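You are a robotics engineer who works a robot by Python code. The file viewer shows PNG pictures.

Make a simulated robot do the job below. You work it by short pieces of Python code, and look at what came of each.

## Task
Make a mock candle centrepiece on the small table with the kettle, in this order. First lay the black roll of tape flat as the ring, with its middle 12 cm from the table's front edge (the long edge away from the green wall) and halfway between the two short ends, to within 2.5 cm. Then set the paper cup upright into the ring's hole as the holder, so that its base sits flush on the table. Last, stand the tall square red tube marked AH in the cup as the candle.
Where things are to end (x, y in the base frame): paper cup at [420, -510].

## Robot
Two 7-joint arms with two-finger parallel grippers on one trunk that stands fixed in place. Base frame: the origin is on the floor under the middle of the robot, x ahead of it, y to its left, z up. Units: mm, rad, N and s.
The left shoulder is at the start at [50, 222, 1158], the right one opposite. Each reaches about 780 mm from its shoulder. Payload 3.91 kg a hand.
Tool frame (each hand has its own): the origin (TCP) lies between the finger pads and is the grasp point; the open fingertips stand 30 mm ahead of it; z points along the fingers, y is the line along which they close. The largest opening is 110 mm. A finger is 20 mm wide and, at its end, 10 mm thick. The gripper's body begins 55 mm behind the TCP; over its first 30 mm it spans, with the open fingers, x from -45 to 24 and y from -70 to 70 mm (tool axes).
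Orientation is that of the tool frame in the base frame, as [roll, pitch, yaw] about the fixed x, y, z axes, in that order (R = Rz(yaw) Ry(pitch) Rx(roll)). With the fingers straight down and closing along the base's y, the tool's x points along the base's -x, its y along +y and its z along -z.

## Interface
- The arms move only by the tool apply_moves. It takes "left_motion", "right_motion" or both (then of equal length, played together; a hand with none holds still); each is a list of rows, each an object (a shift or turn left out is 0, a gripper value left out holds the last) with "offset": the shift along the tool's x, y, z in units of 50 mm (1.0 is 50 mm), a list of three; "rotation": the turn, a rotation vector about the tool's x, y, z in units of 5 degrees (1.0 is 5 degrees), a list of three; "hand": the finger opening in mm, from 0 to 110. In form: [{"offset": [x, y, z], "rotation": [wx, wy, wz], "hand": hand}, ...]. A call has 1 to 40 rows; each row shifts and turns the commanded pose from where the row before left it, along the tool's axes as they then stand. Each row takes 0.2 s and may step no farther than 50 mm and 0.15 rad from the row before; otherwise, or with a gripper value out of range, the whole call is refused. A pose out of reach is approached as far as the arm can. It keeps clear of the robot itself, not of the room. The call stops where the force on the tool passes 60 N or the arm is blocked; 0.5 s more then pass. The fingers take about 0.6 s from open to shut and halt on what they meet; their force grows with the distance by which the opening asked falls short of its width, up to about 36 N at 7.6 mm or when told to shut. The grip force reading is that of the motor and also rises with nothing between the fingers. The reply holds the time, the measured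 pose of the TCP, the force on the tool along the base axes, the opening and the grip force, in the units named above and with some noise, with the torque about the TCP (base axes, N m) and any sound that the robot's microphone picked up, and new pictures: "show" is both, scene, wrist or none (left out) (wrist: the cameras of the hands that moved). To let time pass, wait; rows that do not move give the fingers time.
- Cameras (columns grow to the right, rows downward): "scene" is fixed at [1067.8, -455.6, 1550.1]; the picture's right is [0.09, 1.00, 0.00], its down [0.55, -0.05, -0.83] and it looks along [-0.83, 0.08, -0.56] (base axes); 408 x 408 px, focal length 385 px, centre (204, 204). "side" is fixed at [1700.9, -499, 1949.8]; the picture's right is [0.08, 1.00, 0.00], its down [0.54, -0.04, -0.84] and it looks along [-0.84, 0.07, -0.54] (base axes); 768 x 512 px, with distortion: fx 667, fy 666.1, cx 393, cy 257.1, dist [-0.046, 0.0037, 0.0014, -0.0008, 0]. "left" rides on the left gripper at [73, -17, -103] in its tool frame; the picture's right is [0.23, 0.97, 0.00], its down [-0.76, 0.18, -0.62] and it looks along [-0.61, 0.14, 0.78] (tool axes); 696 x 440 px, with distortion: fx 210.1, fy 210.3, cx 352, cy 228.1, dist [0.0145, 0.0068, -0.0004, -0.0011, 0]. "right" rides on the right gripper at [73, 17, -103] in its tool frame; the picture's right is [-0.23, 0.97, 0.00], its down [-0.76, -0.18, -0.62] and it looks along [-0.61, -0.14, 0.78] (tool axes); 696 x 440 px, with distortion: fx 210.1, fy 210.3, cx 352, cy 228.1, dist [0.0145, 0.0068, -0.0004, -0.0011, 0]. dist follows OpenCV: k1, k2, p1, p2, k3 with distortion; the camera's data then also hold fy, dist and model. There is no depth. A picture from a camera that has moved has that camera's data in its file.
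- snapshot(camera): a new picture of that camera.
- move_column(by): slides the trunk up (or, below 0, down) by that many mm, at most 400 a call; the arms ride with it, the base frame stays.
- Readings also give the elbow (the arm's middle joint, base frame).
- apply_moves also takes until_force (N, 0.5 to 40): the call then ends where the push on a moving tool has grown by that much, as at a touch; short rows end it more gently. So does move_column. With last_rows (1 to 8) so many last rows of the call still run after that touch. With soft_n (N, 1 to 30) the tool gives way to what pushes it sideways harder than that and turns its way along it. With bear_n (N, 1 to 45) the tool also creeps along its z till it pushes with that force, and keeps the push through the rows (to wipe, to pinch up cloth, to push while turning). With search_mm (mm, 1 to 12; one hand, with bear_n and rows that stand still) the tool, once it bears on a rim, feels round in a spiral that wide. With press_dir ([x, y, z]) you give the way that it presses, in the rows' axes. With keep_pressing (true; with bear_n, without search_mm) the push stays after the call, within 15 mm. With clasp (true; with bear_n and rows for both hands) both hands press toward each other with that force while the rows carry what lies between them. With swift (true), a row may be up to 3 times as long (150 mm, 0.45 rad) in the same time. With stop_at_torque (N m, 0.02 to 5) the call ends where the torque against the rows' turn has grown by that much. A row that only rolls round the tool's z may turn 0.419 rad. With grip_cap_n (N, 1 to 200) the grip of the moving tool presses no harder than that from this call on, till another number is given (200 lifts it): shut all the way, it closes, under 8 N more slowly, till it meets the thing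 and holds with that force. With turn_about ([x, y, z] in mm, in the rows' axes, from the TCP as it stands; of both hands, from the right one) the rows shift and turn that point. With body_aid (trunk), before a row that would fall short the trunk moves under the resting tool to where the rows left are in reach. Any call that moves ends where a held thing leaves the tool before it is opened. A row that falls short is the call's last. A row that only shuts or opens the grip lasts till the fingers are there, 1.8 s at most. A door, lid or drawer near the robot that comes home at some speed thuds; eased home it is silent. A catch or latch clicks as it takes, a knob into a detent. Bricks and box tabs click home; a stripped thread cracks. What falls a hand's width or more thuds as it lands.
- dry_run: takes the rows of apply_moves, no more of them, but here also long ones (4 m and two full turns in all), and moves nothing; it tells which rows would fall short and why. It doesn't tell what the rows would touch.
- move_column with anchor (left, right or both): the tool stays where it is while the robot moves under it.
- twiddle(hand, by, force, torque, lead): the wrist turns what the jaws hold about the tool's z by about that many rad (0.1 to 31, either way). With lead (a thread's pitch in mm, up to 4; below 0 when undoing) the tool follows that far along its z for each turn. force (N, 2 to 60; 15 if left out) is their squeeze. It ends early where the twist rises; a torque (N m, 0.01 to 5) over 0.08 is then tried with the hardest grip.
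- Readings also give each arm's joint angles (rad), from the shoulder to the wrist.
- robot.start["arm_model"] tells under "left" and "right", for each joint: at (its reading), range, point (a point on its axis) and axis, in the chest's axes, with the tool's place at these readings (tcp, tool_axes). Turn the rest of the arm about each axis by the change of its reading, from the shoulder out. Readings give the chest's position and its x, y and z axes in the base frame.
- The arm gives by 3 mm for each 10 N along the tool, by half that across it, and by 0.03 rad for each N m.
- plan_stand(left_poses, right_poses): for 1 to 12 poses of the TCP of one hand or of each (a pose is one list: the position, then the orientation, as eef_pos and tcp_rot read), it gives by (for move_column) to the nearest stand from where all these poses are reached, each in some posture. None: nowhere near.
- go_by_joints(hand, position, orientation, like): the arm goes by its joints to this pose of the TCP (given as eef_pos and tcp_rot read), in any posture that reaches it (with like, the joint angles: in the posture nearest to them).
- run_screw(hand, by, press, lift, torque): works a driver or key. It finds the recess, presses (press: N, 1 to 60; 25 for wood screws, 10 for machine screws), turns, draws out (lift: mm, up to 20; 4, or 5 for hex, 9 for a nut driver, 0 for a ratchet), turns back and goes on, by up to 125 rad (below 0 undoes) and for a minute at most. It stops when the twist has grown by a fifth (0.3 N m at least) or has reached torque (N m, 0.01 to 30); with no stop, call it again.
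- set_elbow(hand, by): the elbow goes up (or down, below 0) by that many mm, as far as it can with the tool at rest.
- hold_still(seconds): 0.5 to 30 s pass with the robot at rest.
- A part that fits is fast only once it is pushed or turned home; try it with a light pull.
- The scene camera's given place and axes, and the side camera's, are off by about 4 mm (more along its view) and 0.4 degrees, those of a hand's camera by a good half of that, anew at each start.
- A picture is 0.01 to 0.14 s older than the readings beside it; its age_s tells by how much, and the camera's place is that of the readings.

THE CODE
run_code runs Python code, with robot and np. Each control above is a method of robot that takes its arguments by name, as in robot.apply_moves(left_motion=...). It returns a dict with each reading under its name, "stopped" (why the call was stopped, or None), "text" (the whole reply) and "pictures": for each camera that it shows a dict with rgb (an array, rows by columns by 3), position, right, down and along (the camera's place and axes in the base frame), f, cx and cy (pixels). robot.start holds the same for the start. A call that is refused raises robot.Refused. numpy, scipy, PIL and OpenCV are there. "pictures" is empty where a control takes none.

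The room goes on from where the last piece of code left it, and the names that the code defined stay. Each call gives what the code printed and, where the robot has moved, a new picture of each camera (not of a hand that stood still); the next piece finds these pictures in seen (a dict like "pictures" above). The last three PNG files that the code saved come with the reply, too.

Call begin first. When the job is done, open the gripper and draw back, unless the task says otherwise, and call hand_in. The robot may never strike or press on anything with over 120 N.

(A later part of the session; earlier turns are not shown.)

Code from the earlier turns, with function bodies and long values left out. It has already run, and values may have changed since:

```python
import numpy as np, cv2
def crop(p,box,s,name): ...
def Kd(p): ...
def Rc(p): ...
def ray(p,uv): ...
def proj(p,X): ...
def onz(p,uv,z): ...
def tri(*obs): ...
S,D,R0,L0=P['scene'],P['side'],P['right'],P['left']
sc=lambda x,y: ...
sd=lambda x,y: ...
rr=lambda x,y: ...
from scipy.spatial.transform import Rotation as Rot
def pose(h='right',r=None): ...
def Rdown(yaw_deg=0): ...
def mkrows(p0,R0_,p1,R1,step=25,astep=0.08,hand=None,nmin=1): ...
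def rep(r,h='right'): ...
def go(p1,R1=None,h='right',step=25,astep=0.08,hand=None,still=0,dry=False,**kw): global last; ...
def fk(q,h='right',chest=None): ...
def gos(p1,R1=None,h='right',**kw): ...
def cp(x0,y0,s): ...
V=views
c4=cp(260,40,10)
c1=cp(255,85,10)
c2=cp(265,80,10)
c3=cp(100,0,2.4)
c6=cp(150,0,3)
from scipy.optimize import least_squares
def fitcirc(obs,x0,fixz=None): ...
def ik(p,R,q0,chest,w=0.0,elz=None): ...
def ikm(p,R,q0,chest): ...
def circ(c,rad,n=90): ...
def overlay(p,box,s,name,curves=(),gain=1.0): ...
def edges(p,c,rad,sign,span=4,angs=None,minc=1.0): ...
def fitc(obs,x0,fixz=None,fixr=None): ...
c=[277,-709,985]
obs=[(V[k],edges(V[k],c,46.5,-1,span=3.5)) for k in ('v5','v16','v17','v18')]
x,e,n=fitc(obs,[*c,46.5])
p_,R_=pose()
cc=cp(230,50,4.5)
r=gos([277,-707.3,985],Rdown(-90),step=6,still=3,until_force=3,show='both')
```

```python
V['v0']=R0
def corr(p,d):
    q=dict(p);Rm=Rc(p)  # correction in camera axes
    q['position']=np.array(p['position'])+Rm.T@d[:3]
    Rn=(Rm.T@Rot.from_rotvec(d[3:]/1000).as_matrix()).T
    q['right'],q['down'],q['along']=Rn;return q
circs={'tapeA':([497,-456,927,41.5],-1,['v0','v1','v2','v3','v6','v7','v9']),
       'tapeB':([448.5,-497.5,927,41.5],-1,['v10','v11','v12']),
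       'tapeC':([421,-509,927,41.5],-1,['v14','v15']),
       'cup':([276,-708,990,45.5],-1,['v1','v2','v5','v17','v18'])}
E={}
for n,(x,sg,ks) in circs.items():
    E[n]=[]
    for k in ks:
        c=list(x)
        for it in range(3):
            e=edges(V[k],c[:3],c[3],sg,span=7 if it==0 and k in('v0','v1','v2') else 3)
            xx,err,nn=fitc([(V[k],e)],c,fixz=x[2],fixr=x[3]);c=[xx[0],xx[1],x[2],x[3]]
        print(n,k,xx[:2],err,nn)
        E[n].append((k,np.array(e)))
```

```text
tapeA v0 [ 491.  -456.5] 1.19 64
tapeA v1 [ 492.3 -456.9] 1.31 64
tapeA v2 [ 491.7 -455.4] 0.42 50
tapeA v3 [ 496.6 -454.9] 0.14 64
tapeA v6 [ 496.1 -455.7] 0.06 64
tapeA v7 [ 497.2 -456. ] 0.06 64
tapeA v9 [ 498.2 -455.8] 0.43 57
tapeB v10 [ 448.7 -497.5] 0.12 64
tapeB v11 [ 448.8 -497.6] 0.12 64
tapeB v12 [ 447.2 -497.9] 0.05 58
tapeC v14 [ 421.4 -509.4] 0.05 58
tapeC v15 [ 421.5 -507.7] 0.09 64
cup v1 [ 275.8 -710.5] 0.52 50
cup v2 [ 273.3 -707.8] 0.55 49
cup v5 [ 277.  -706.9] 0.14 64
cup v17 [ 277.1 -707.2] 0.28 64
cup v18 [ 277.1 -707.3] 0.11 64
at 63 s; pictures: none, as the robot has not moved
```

```python
pts={'A':[('v4',c4(213,285)),('v1',c1(520,415)),('v2',c2(497,345)),('v3',c3(587,437)),('v6',c6(131,625)),('v15',c6(103,628))],
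'B':[('v4',c4(715,165)),('v1',c1(622,750)),('v2',c2(578,632)),('v3',c3(663,429)),('v6',c6(220,605)),('v15',c6(208,606))],
'C':[('v4',c4(838,822)),('v1',c1(303,806)),('v2',c2(315,688)),('v3',c3(671,492)),('v15',c6(280,708)),('v16',c6(280,160))],
'D':[('v4',c4(403,893)),('v1',c1(190,510)),('v2',c2(230,408)),('v3',c3(601,501)),('v6',c6(193,703)),('v15',c6(178,720)),('v16',c6(108,192))],
'Bb':[('v4',c4(803,158)),('v1',c1(725,432)),('v2',c2(657,397)),('v3',c3(643,327)),('v6',c6(358,455)),('v15',c6(360,436)),('v11',c6(228,525)),('v12',c6(98,659))],
'Cb':[('v4',c4(868,555)),('v6',c6(389,526)),('v15',c6(398,518)),('v16',c6(440,168)),('v11',c6(273,600)),('v12',c6(173,744))]}
p18=np.array([274.9,-710.6,1035.7]);R18=Rot.from_euler('xyz',[-3.141,0.004,1.573]).as_matrix()
tips=[(cc(926,500),[9.5,54.85,30]),(cc(926,615),[-9.5,54.85,30]),(cc(198,662),[9.5,-54.85,30]),(cc(250,755),[-9.5,-54.85,30])]
names=list(circs);pn=list(pts)
x0=np.r_[np.zeros(6),np.concatenate([circs[n][0] for n in names]),np.concatenate([tri(*[(V[k],u) for k,u in pts[n]])[0] for n in pn])]
def res(x,wt=1.0):
    d=x[:6];C={k:corr(V[k],d) for k in V};o=[d[:3]/2.5,d[3:]/4.5]
    for i,n in enumerate(names):
        c=x[6+4*i:10+4*i]
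        for k,uvs in E[n]:
            p=C[k];K,dd=Kd(p);m=cv2.undistortPoints(uvs[:,None,:],K,dd)[:,0]
            v=np.c_[m,np.ones(len(m))]@Rc(p);X=p['position']+v*((c[2]-p['position'][2])/v[:,2])[:,None]
            dist=np.linalg.norm(X-p['position'],axis=1)
            o.append((np.hypot(X[:,0]-c[0],X[:,1]-c[1])-c[3])/(dist/210)*0.35)
    for i,n in enumerate(pn):
        X=x[22+3*i:25+3*i]
        for k,u in pts[n]: o.append(proj(C[k],X)[0]-u)
    for u,t in tips:o.append((proj(C['v18'],p18+R18@np.array(t))[0]-u)*wt)
    return np.concatenate(o)
for wt in (0,0.7):
    s=least_squares(res,x0,loss='soft_l1',args=(wt,),x_scale=1.0,diff_step=None)
    print('wt',wt,'d',s.x[:6],'cost',s.cost,'vs',0.5*np.sum(res(x0,wt)**2))
    for i,n in enumerate(names):print(n,s.x[6+4*i:10+4*i])
    for i,n in enumerate(pn):print(n,s.x[22+3*i:25+3*i])
    print('tips',res(s.x,1)[-8:])
dcam=s.x[:6].copy()
```

```text
wt 0 d [-0.4   1.78  1.56 -2.57 -2.56  1.93] cost 35.183596783416114 vs 132.83502786028197
tapeA [ 495.44 -458.98  926.26   41.96]
tapeB [ 447.44 -499.24  929.89   41.01]
tapeC [ 420.42 -510.89  928.69   41.18]
cup [ 275.93 -709.37  991.36   45.37]
A [ 247.33 -523.07 1049.91]
B [ 289.18 -523.15 1053.14]
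C [ 286.13 -569.9  1051.62]
D [ 244.55 -566.9  1050.02]
Bb [ 288.45 -522.93  881.5 ]
Cb [ 286.23 -569.68  880.94]
tips [-3.16  2.14 -3.31  2.66  0.39  0.45  0.18  0.83]
wt 0.7 d [-0.89  2.55  2.63  0.06 -3.02  3.07] cost 38.60681889100496 vs 173.06447800730436
tapeA [ 494.91 -459.37  925.86   41.91]
tapeB [ 447.06 -499.48  930.06   40.81]
tapeC [ 419.94 -511.23  928.67   41.03]
cup [ 275.36 -709.72  991.42   45.19]
A [ 247.04 -523.34 1049.65]
B [ 288.79 -523.63 1052.86]
C [ 285.74 -570.3  1051.33]
D [ 244.1  -567.25 1049.5 ]
Bb [ 288.11 -523.06  881.01]
Cb [ 285.73 -569.78  880.21]
tips [-1.77  0.89 -1.97  1.72  0.63 -0.2   0.47  0.4 ]
at 63 s; pictures: none, as the robot has not moved
```

```python
r=gos([275.8,-709.4,986],Rdown(-90),step=2,still=3)
r=robot.apply_moves(right_motion=[{'hand':100},{},{}],grip_cap_n=4);last=r;rep(r)
r=robot.apply_moves(right_motion=[{'hand':78},{},{},{},{},{}],grip_cap_n=4,show='both');last=r;rep(r)
V['v20']=r['pictures']['right']
overlay(corr(V['v20'],dcam),(200,70,510,300),3.8,'b.png',[circ([275.6,-709.5,991.4],45.3),circ([275.6,-709.5,880],30)],1.3)
```

```text
t 63.7 stopped None pos [275.6, -707.8, 984.5] rot [3.141, 0.005, 1.572] F [-1.0, -0.5, -0.3] M [0.01, 0.01, -0.04] w 109.7 gf 0.0 elb [60.7, -520.1, 1223.0] q [1.909, 1.602, -2.115, 0.963, -1.466, 1.393, -2.217]
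t 64.9 stopped None pos [275.7, -707.8, 984.6] rot [3.141, 0.005, 1.572] F [0.7, 0.6, -0.7] M [0.02, 0.02, 0.0] w 99.8 gf 0.0 elb [60.7, -520.1, 1223.0] q [1.909, 1.602, -2.115, 0.963, -1.466, 1.393, -2.217]
t 67.4 stopped None pos [275.6, -707.7, 984.7] rot [3.141, 0.005, 1.572] F [0.1, -0.2, 0.1] M [0.02, -0.04, -0.01] w 80.5 gf 4.5 elb [60.7, -520.1, 1223.0] q [1.909, 1.602, -2.114, 0.963, -1.466, 1.393, -2.217]
at 67 s; pictures: scene, right, side, b.png
```

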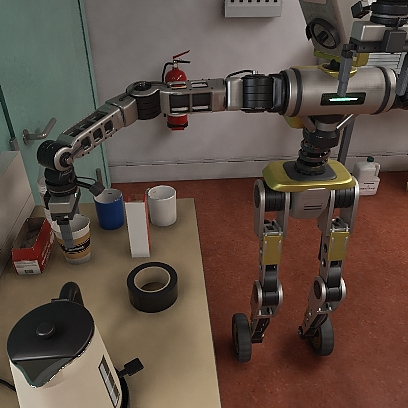

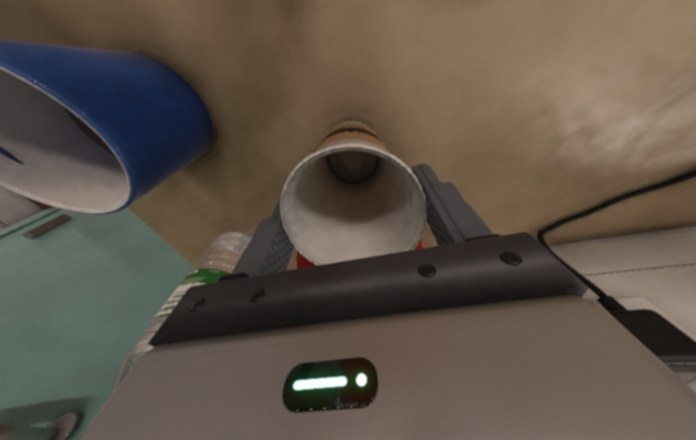

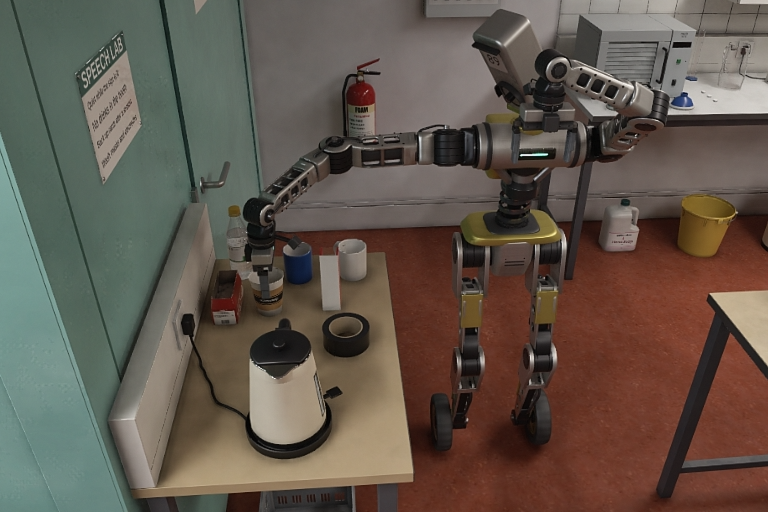

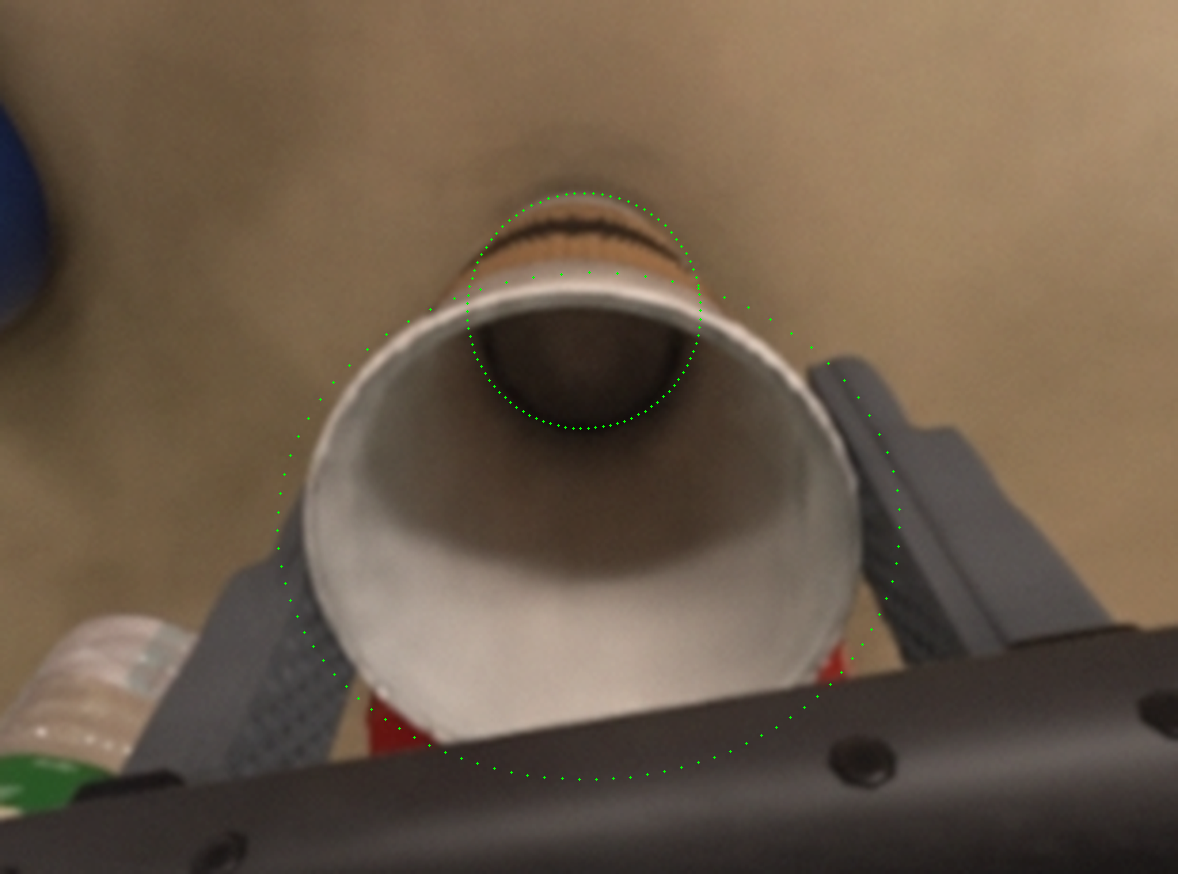

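```python
r=robot.apply_moves(right_motion=[{'hand':84},{},{},{},{}],grip_cap_n=4);last=r;rep(r)
r=gos([275.7,-708,1005],Rdown(-90),step=5,still=3,show='both')
V['v21']=r['pictures']['right']
crop(V['v21'],(200,70,510,300),3.8,'a.png');crop(r['pictures']['scene'],(0,150,200,330),5,'b.png')
```

```text
t 69.3 stopped None pos [275.6, -707.7, 984.8] rot [3.141, 0.005, 1.572] F [0.9, 0.8, -0.2] M [0.0, 0.0, 0.01] w 84.0 gf 0.2 elb [60.7, -520.1, 1223.0] q [1.909, 1.602, -2.114, 0.963, -1.466, 1.393, -2.217]
t 70.9 stopped None pos [275.6, -707.6, 1003.2] rot [-3.135, -0.005, 1.572] F [0.2, -0.5, -0.5] M [0.02, 0.0, -0.04] w 84.2 gf 2.1 elb [60.1, -518.5, 1224.7] q [1.936, 1.606, -2.059, 0.958, -1.51, 1.47, -2.218]
at 71 s; pictures: scene, right, side, a.png, b.png
```

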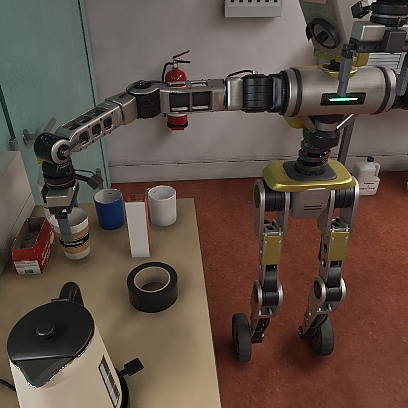

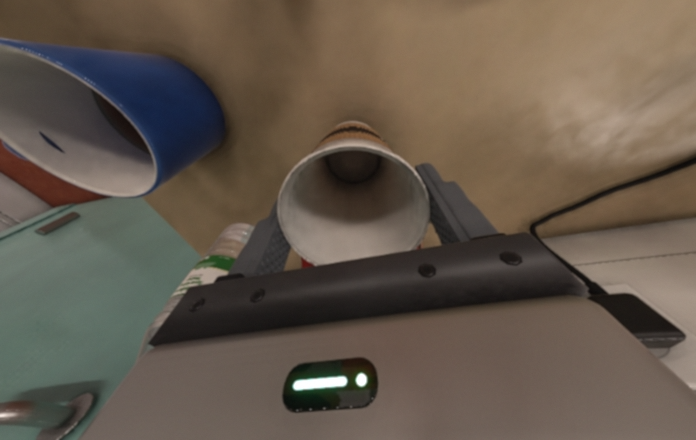

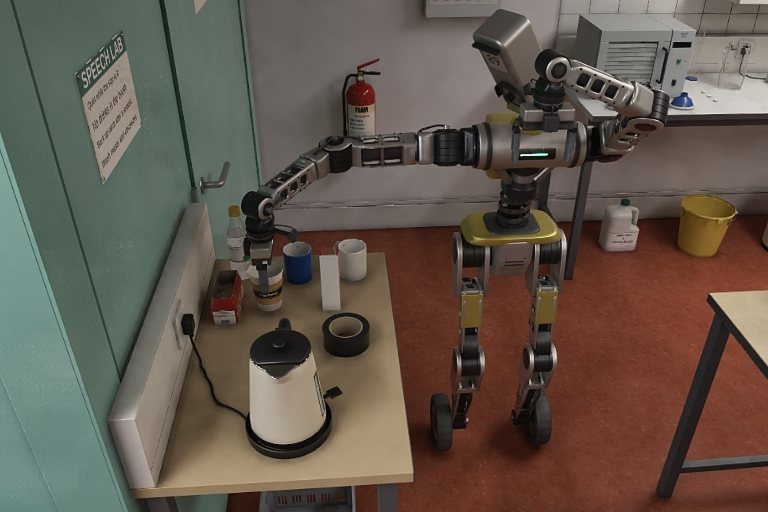

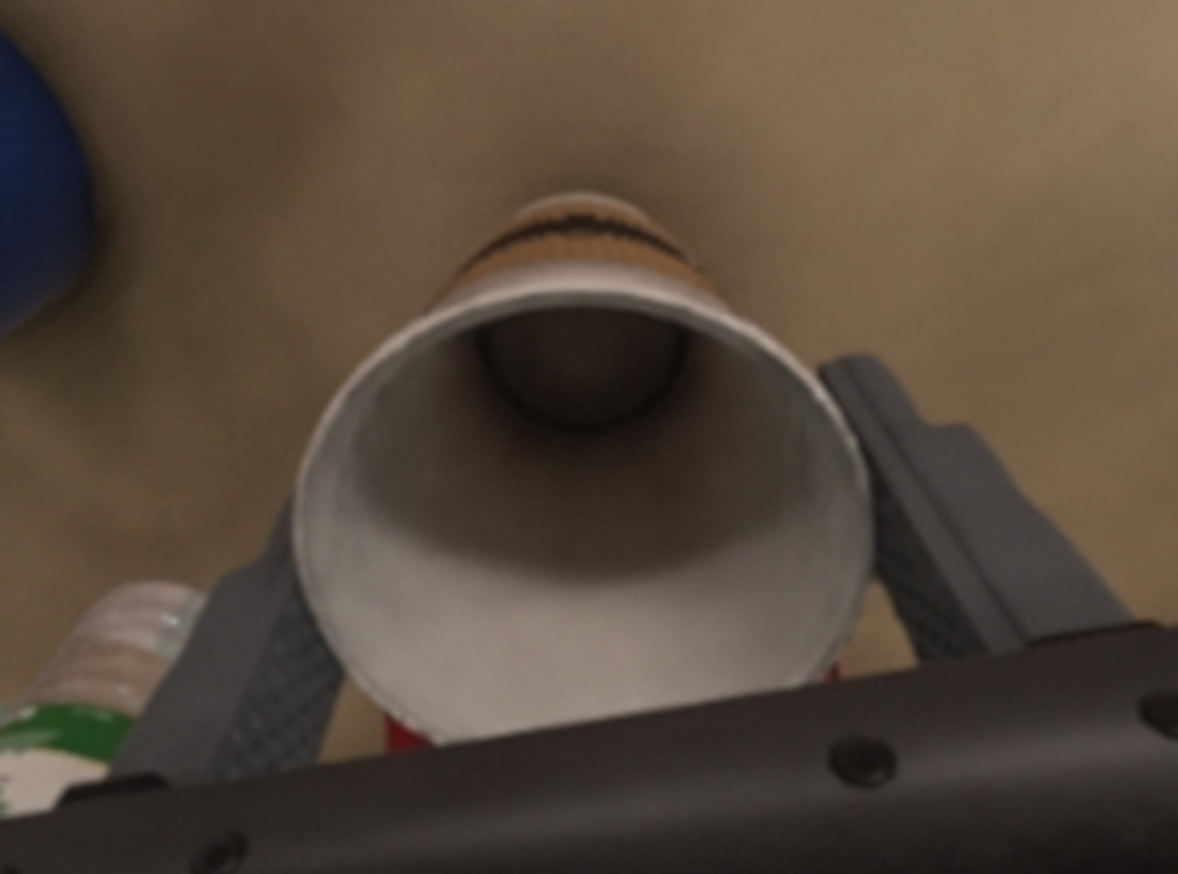

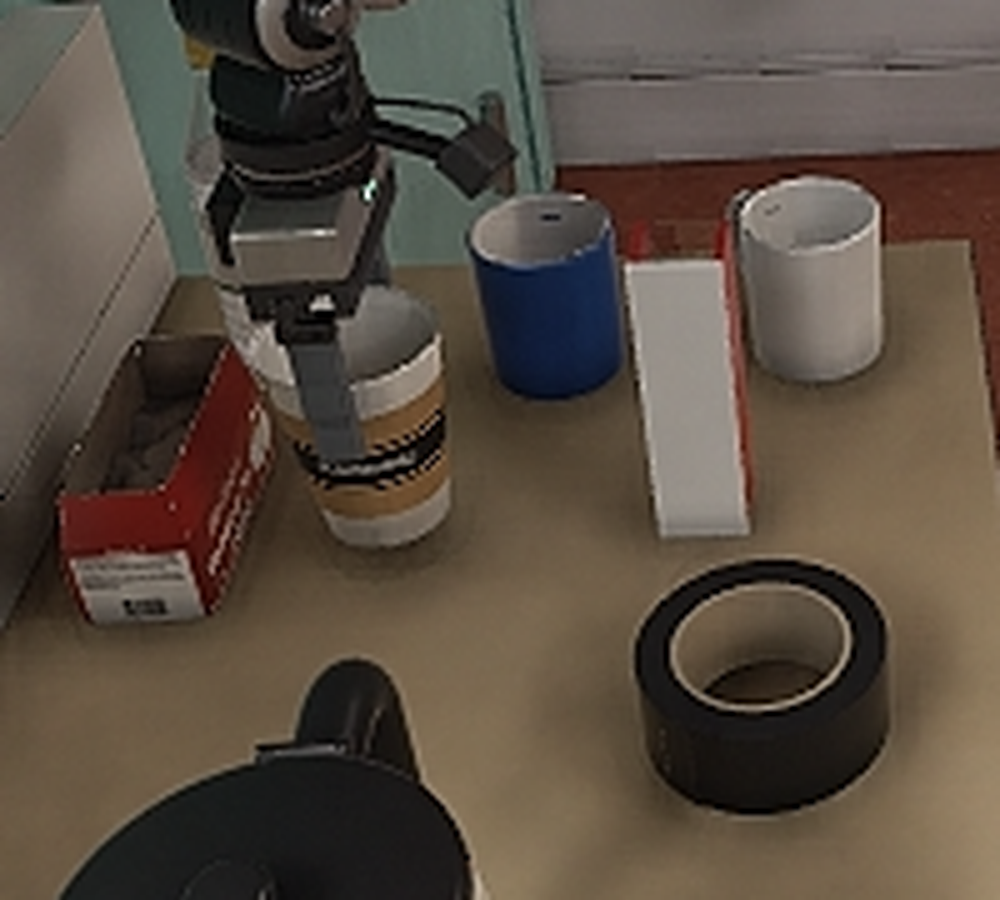

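```python
print('handle bend',tri((V['v15'],c6(935,570)),(V['v3'],c3(1052,415))))
print('handle top (scene ray at y=-640)',[onz(S,(70,282),z) for z in (1040,1070,1100)])
r=gos([276,-708,1062],Rdown(-90),step=10,still=1)
r=gos([405,-690,1062],Rdown(-90),step=12,still=1)
r=gos([420.2,-509.5,1062],Rdown(-90),step=12,still=3,show='both')
V['v22']=r['pictures']['right']
Cv=corr(V['v22'],dcam)
print(fitc([(Cv,edges(Cv,[420.2,-511,928.7],41.1,-1,span=3,angs=np.r_[20:160:4]))],[420,-511,928.7,41.1],fixz=928.7,fixr=41.1))
overlay(Cv,(200,50,510,280),3.8,'a.png',[circ([420.2,-511,928.7],41.1),circ([420.2,-511,928.7],57),circ([420.2,-511,957],30)],1.3);crop(r['pictures']['scene'],(30,150,230,330),5,'b.png')
```

```text
handle bend (array([ 567.6, -633.1,  947.7]), [0.2, 0.2])
handle top (scene ray at y=-640) [array([ 542.51, -654.07, 1040.  ]), array([ 573.41, -642.4 , 1070.  ]), array([ 604.3 , -630.72, 1100.  ])]
t 72.5 stopped None pos [275.9, -709.6, 1063.3] rot [3.139, -0.002, 1.572] F [0.4, 0.1, -0.7] M [-0.01, 0.0, -0.02] w 84.2 gf 1.3 elb [57.7, -521.0, 1227.3] q [2.016, 1.611, -1.883, 0.962, -1.658, 1.67, -2.224]
t 75.1 stopped None pos [403.6, -689.7, 1060.9] rot [3.141, 0.005, 1.572] F [-0.4, -0.1, -0.5] M [-0.02, -0.01, 0.03] w 84.2 gf 2.2 elb [215.2, -470.1, 1246.4] q [1.745, 1.042, -2.059, 0.272, -1.225, 1.562, -2.365]
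t 79.0 stopped None pos [419.5, -507.7, 1063.4] rot [3.139, 0.0, 1.571] F [0.2, 0.2, 0.0] M [-0.01, 0.0, -0.01] w 84.2 gf 2.1 elb [127.1, -507.7, 1258.6] q [2.005, 1.34, -2.039, 1.433, -1.468, 1.539, -1.504]
(array([ 417.8, -510.8,  928.7,   41.1]), np.float64(0.04), 39)
at 79 s; pictures: scene, right, side, a.png, b.png
```

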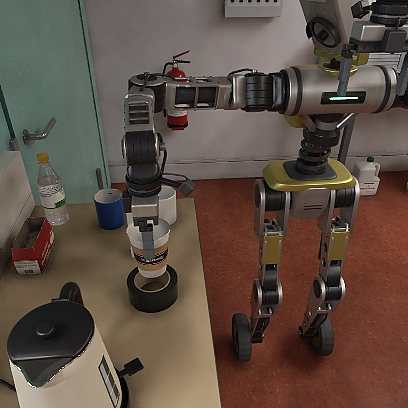

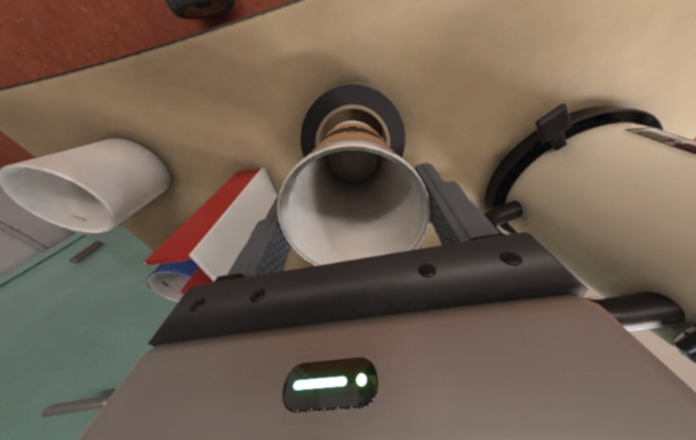

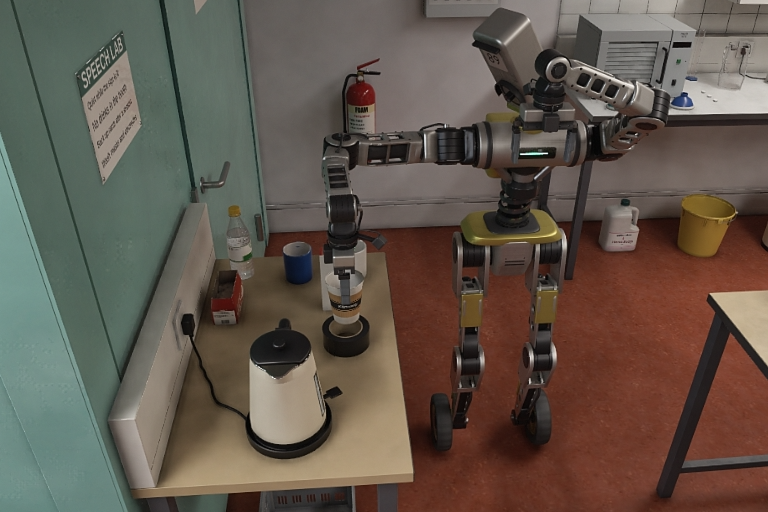

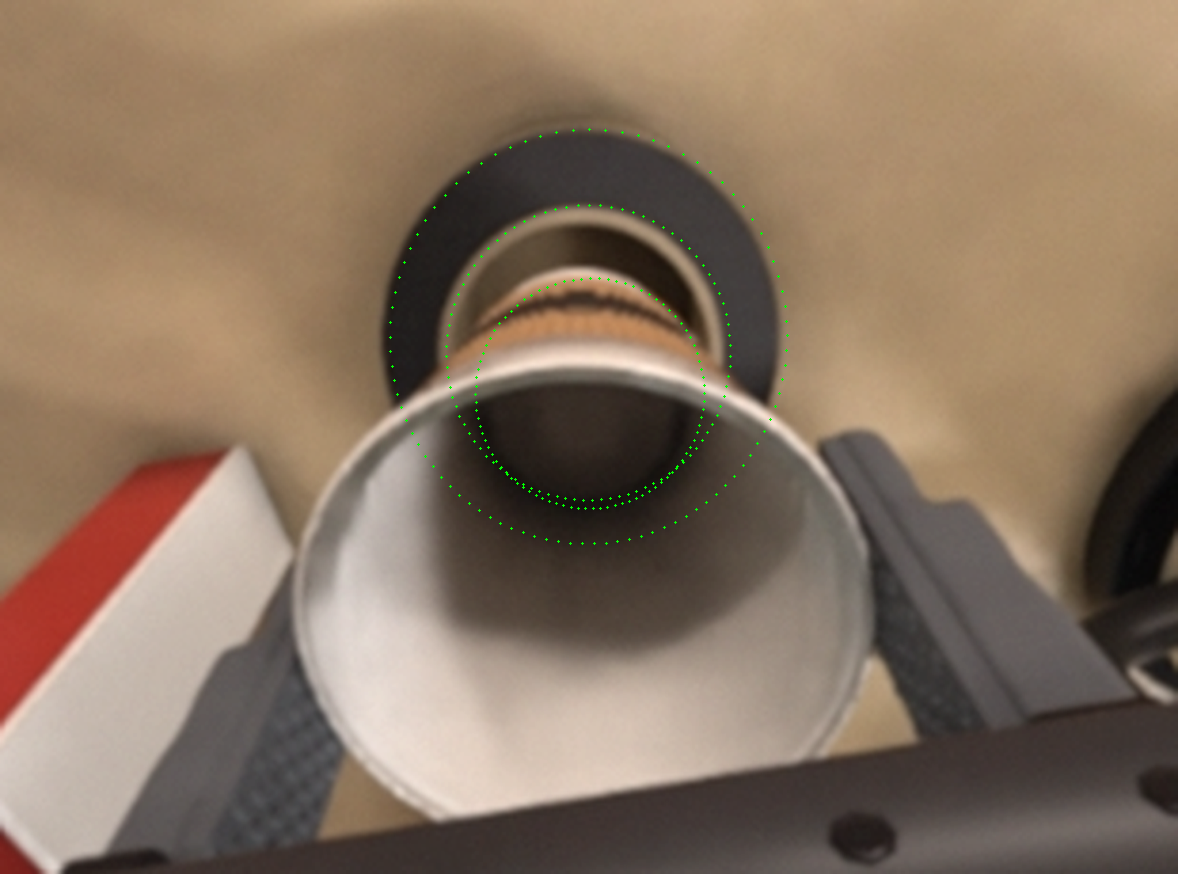

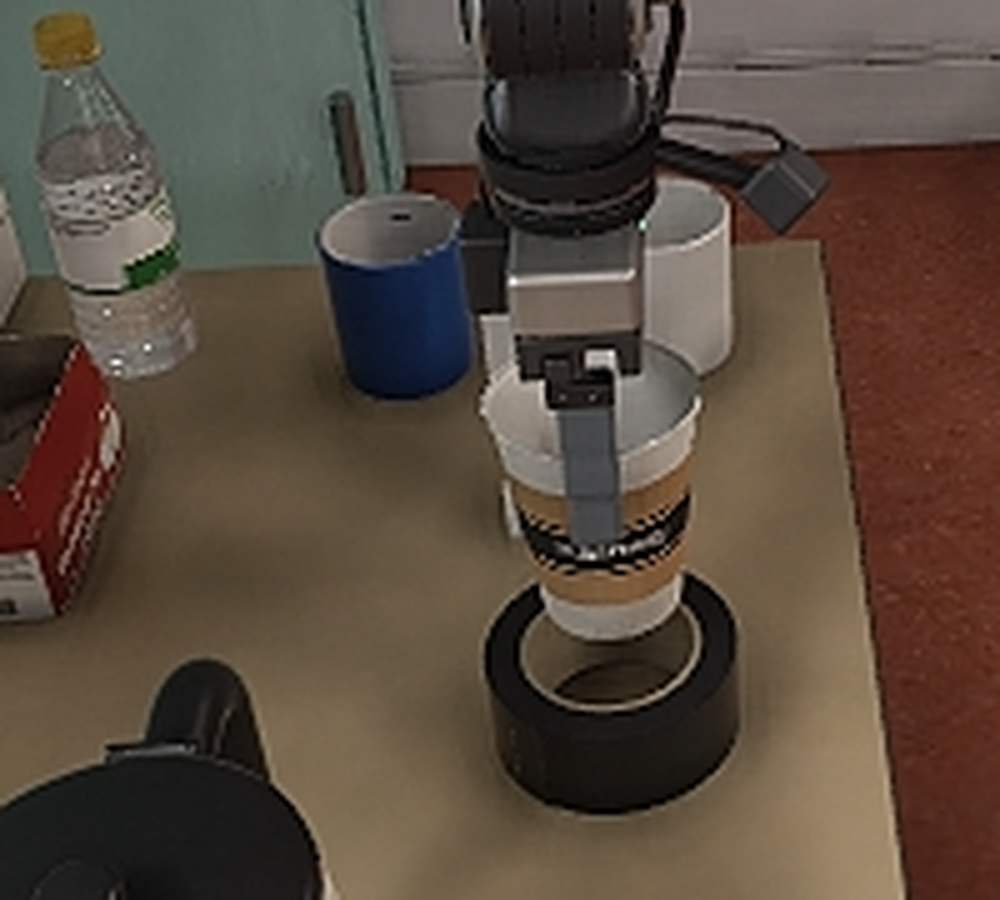

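```python
r=gos([419,-509.5,1040],Rdown(-90),step=6,still=2)
r=gos([419,-509.5,1012],Rdown(-90),step=3,still=3,show='both')
V['v23']=r['pictures']['right']
Cv=corr(V['v23'],dcam)
x,e,n=fitc([(Cv,edges(Cv,[419,-511,928.7],41.1,-1,span=3,angs=np.r_[40:140:4]))],[419,-511,928.7,41.1],fixz=928.7,fixr=41.1);print(x,e,n)
overlay(Cv,(250,70,460,240),5.5,'a.png',[circ([x[0],x[1],928.7],41.1),circ([x[0],x[1],928.7],57)],1.3);crop(r['pictures']['scene'],(100,220,210,330),9,'b.png')
```

```text
t 80.3 stopped None pos [420.3, -510.2, 1040.2] rot [3.139, 0.0, 1.571] F [0.3, -0.2, -1.0] M [-0.01, 0.0, 0.0] w 84.2 gf 2.3 elb [130.6, -509.8, 1254.7] q [1.95, 1.342, -2.051, 1.428, -1.47, 1.471, -1.511]
t 83.0 stopped None pos [417.5, -509.1, 1011.0] rot [-3.137, -0.003, 1.573] F [-0.7, 0.3, -0.3] M [-0.01, 0.03, -0.01] w 84.2 gf 2.0 elb [133.7, -506.0, 1250.6] q [1.883, 1.337, -2.065, 1.426, -1.47, 1.4, -1.51]
[ 418.2 -511.6  928.7   41.1] 0.03 29
at 83 s; pictures: scene, right, side, a.png, b.png
```

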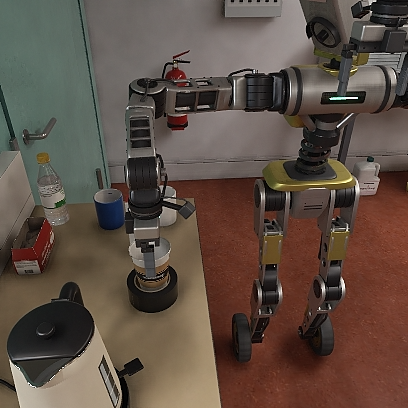

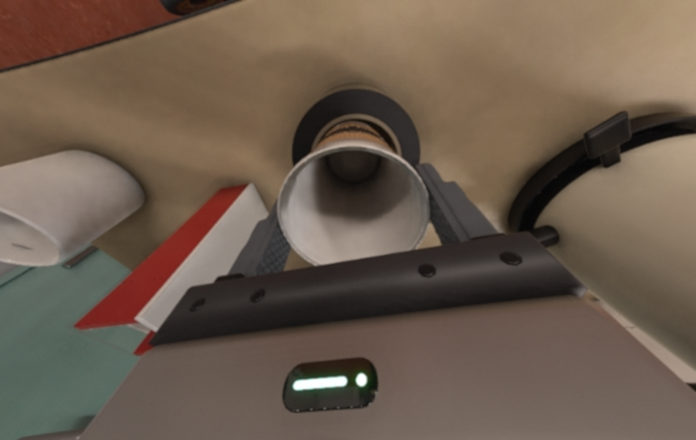

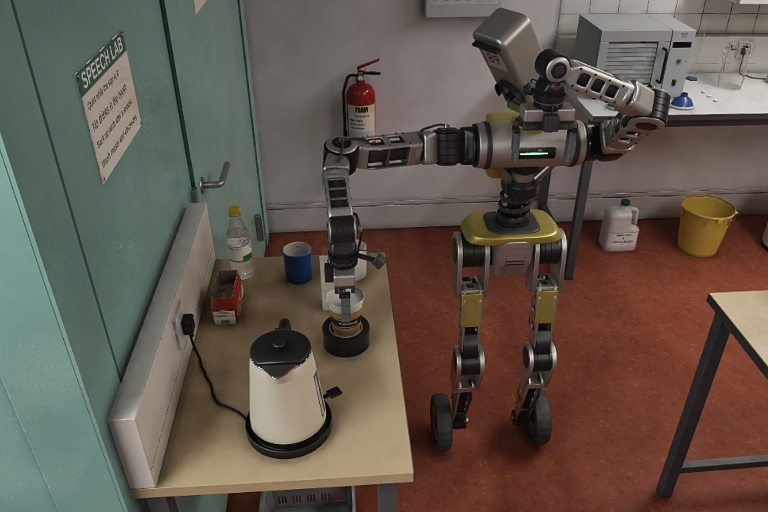

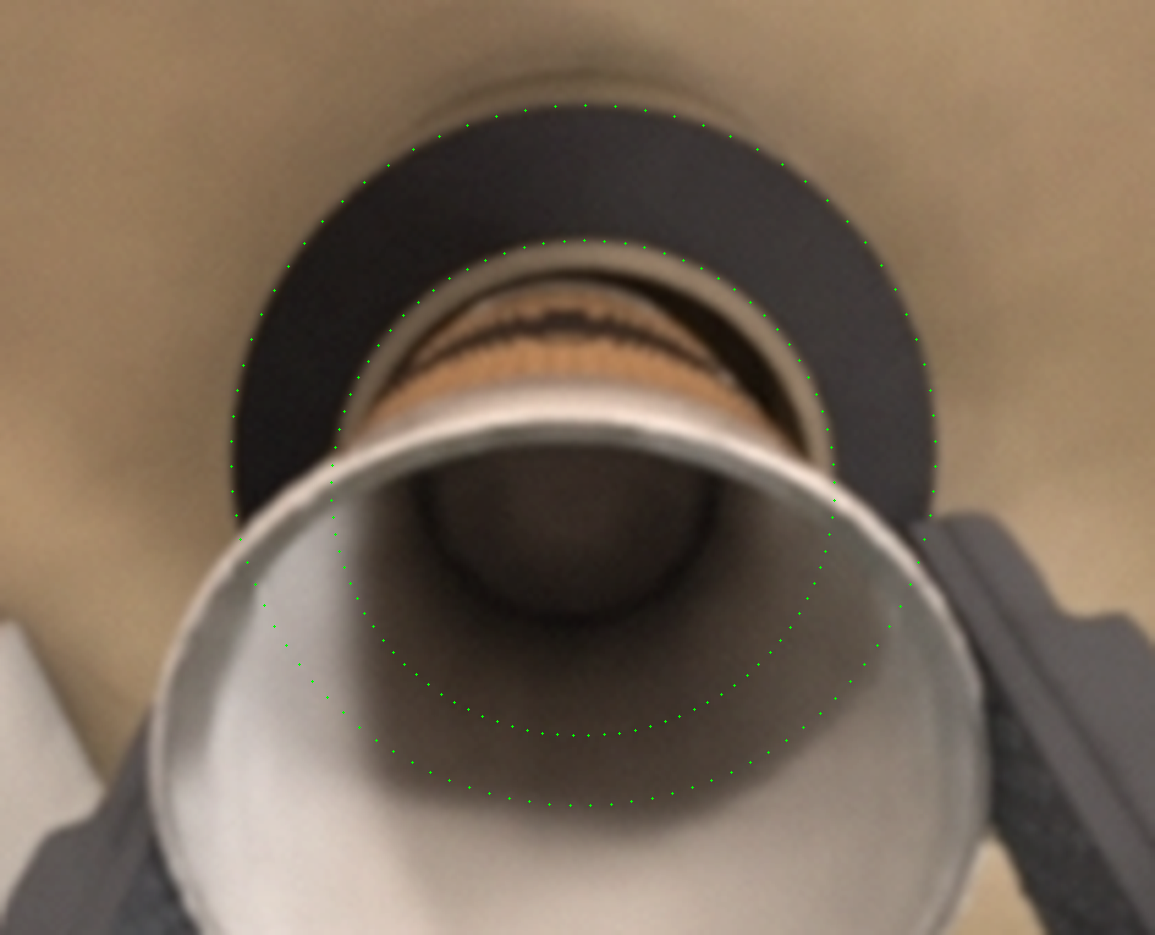

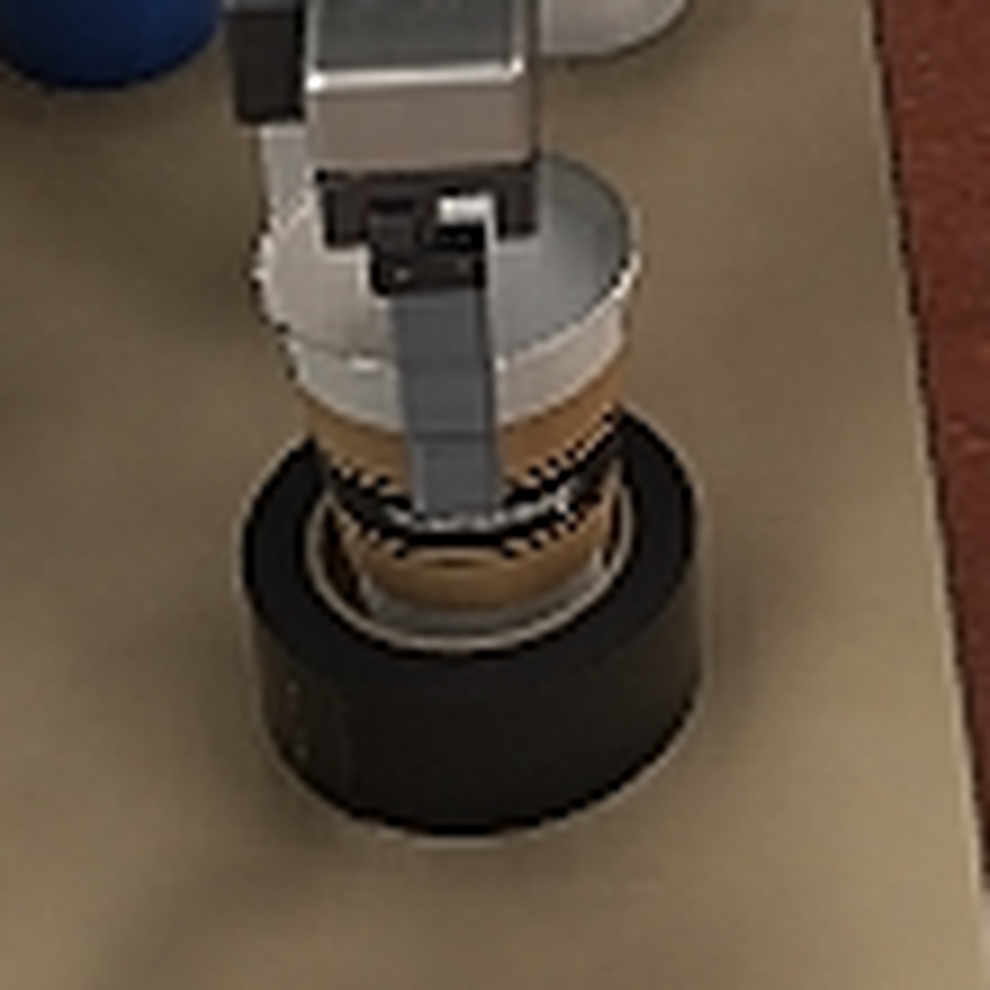

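```python
def rel(d,n=1,still=3,h='right',**kw):
    global last
    p0,R0_=pose(h)
    rows=[{'offset':list(map(float,R0_.T@np.array(d,float)/n/50))} for i in range(n)]+[{}]*still
    r=robot.apply_moves(**{h+'_motion':rows},**kw);last=r;rep(r,h)
    if h+'_mean force' in r: print('  meanF',r[h+'_mean force'])
    return r
r=rel([2.2,-1.2,0],2,1)
r=rel([0,0,-16],8,3,show='both')
V['v24']=r['pictures']['right']
crop(V['v24'],(250,70,460,240),5.5,'a.png');crop(r['pictures']['scene'],(100,220,210,330),9,'b.png')
```

```text
t 83.7 stopped None pos [421.3, -510.9, 1011.0] rot [-3.135, -0.004, 1.573] F [0.1, -0.1, -0.6] M [0.01, 0.02, 0.01] w 84.2 gf 1.9 elb [138.7, -508.2, 1250.7] q [1.878, 1.326, -2.065, 1.408, -1.463, 1.398, -1.518]
t 86.0 stopped None pos [421.0, -510.1, 995.4] rot [-3.136, -0.001, 1.572] F [0.1, 0.8, -0.3] M [0.0, 0.02, 0.01] w 84.2 gf 1.9 elb [140.7, -508.4, 1247.7] q [1.841, 1.319, -2.072, 1.401, -1.461, 1.353, -1.518]
  meanF [-0.13, -0.24, -0.28]
at 86 s; pictures: scene, right, side, a.png, b.png
```

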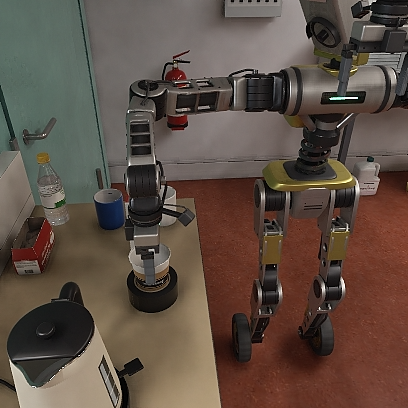

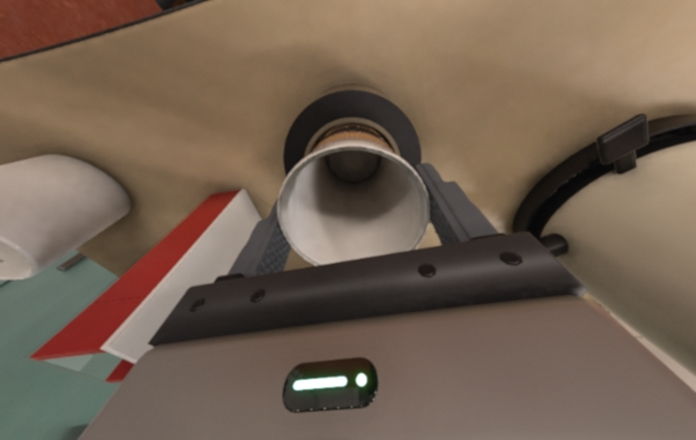

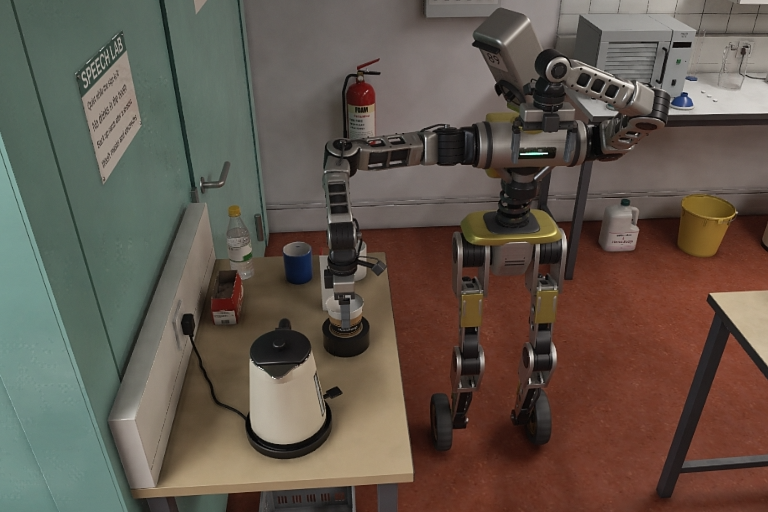

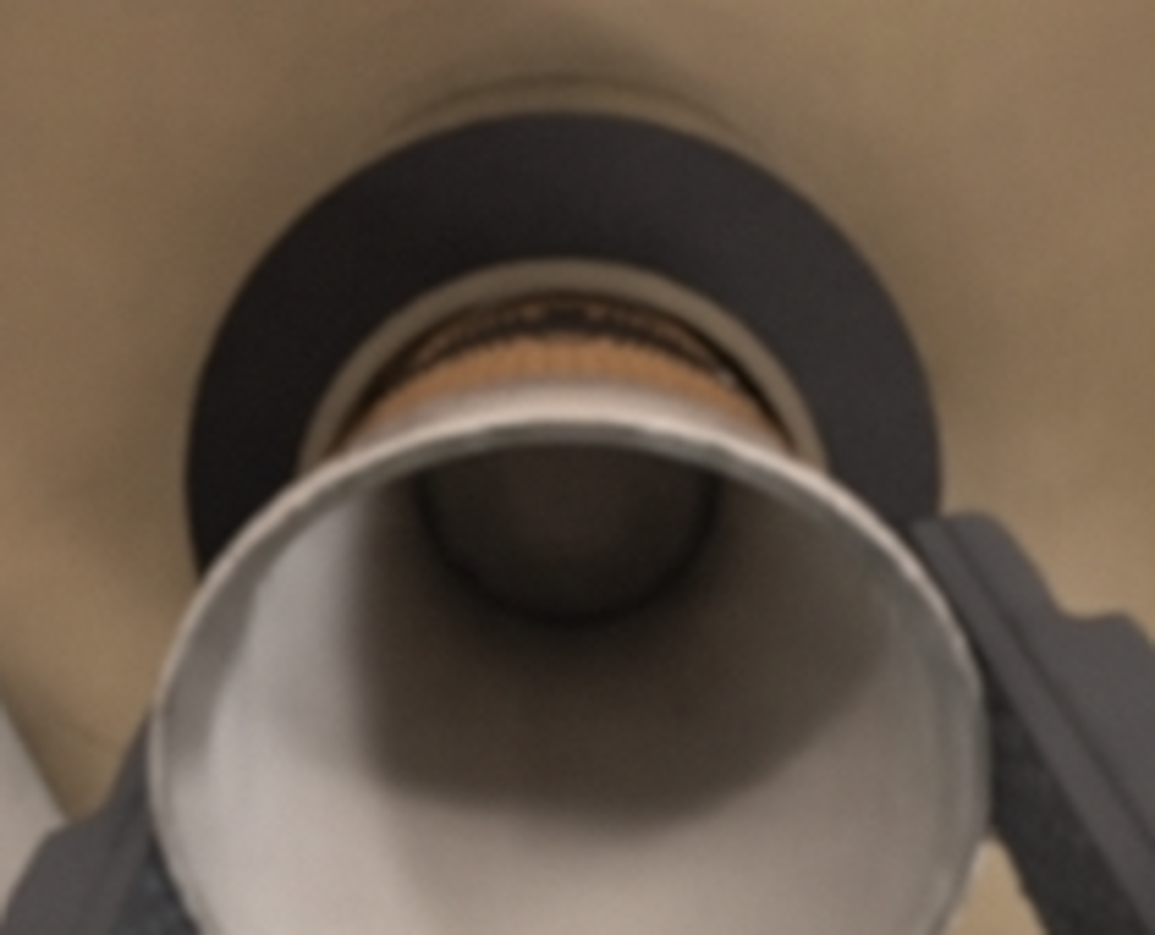

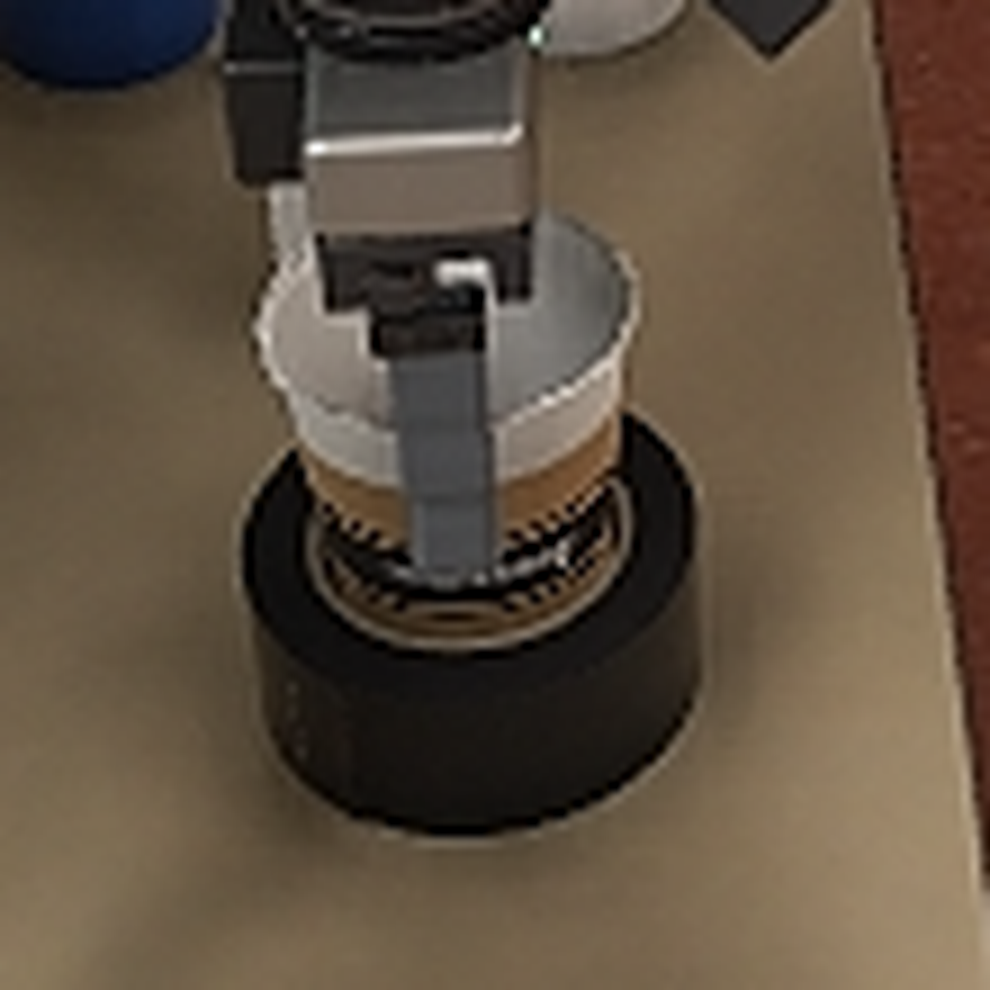

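```python
for dz in (-5,-3,-1.5,-1.5,-1.5):
    r=rel([0,0,dz],3,5,show='wrist')
    if r['right_mean force'][2]>1.2: break
V['v25']=r['pictures']['right']
crop(V['v25'],(250,70,460,240),5.5,'a.png');crop(robot.snapshot(camera='scene')['pictures']['scene'],(100,220,210,330),9,'b.png')
```

```text
t 87.7 stopped None pos [419.7, -511.8, 991.1] rot [-3.136, -0.001, 1.572] F [0.5, -0.5, -0.6] M [0.01, 0.0, 0.01] w 84.2 gf 1.7 elb [136.7, -503.8, 1248.5] q [1.829, 1.319, -2.073, 1.403, -1.461, 1.339, -1.518]
  meanF [0.12, 0.22, -0.17]
t 89.4 stopped None pos [421.6, -509.8, 987.8] rot [-3.136, -0.001, 1.572] F [-0.2, -0.3, 0.0] M [0.01, 0.01, 0.02] w 84.2 gf 2.9 elb [141.7, -507.6, 1246.6] q [1.82, 1.316, -2.075, 1.396, -1.459, 1.33, -1.52]
  meanF [-0.09, 0.16, -0.09]
t 91.1 stopped None pos [421.2, -510.8, 985.7] rot [-3.136, -0.001, 1.572] F [0.2, -0.7, 0.6] M [-0.05, 0.0, 0.0] w 84.2 gf 1.7 elb [141.7, -507.6, 1246.6] q [1.817, 1.314, -2.075, 1.396, -1.457, 1.325, -1.52]
  meanF [0.1, -0.04, -0.31]
t 92.8 stopped None pos [420.8, -509.4, 983.4] rot [-3.136, -0.001, 1.572] F [-0.5, 0.3, 2.2] M [-0.02, -0.01, 0.01] w 84.4 gf 2.2 elb [144.9, -504.6, 1250.0] q [1.857, 1.306, -2.138, 1.395, -1.44, 1.304, -1.522]
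  meanF [-0.58, 0.25, 2.1]
at 93 s; pictures: scene, right, side, a.png, b.png
```

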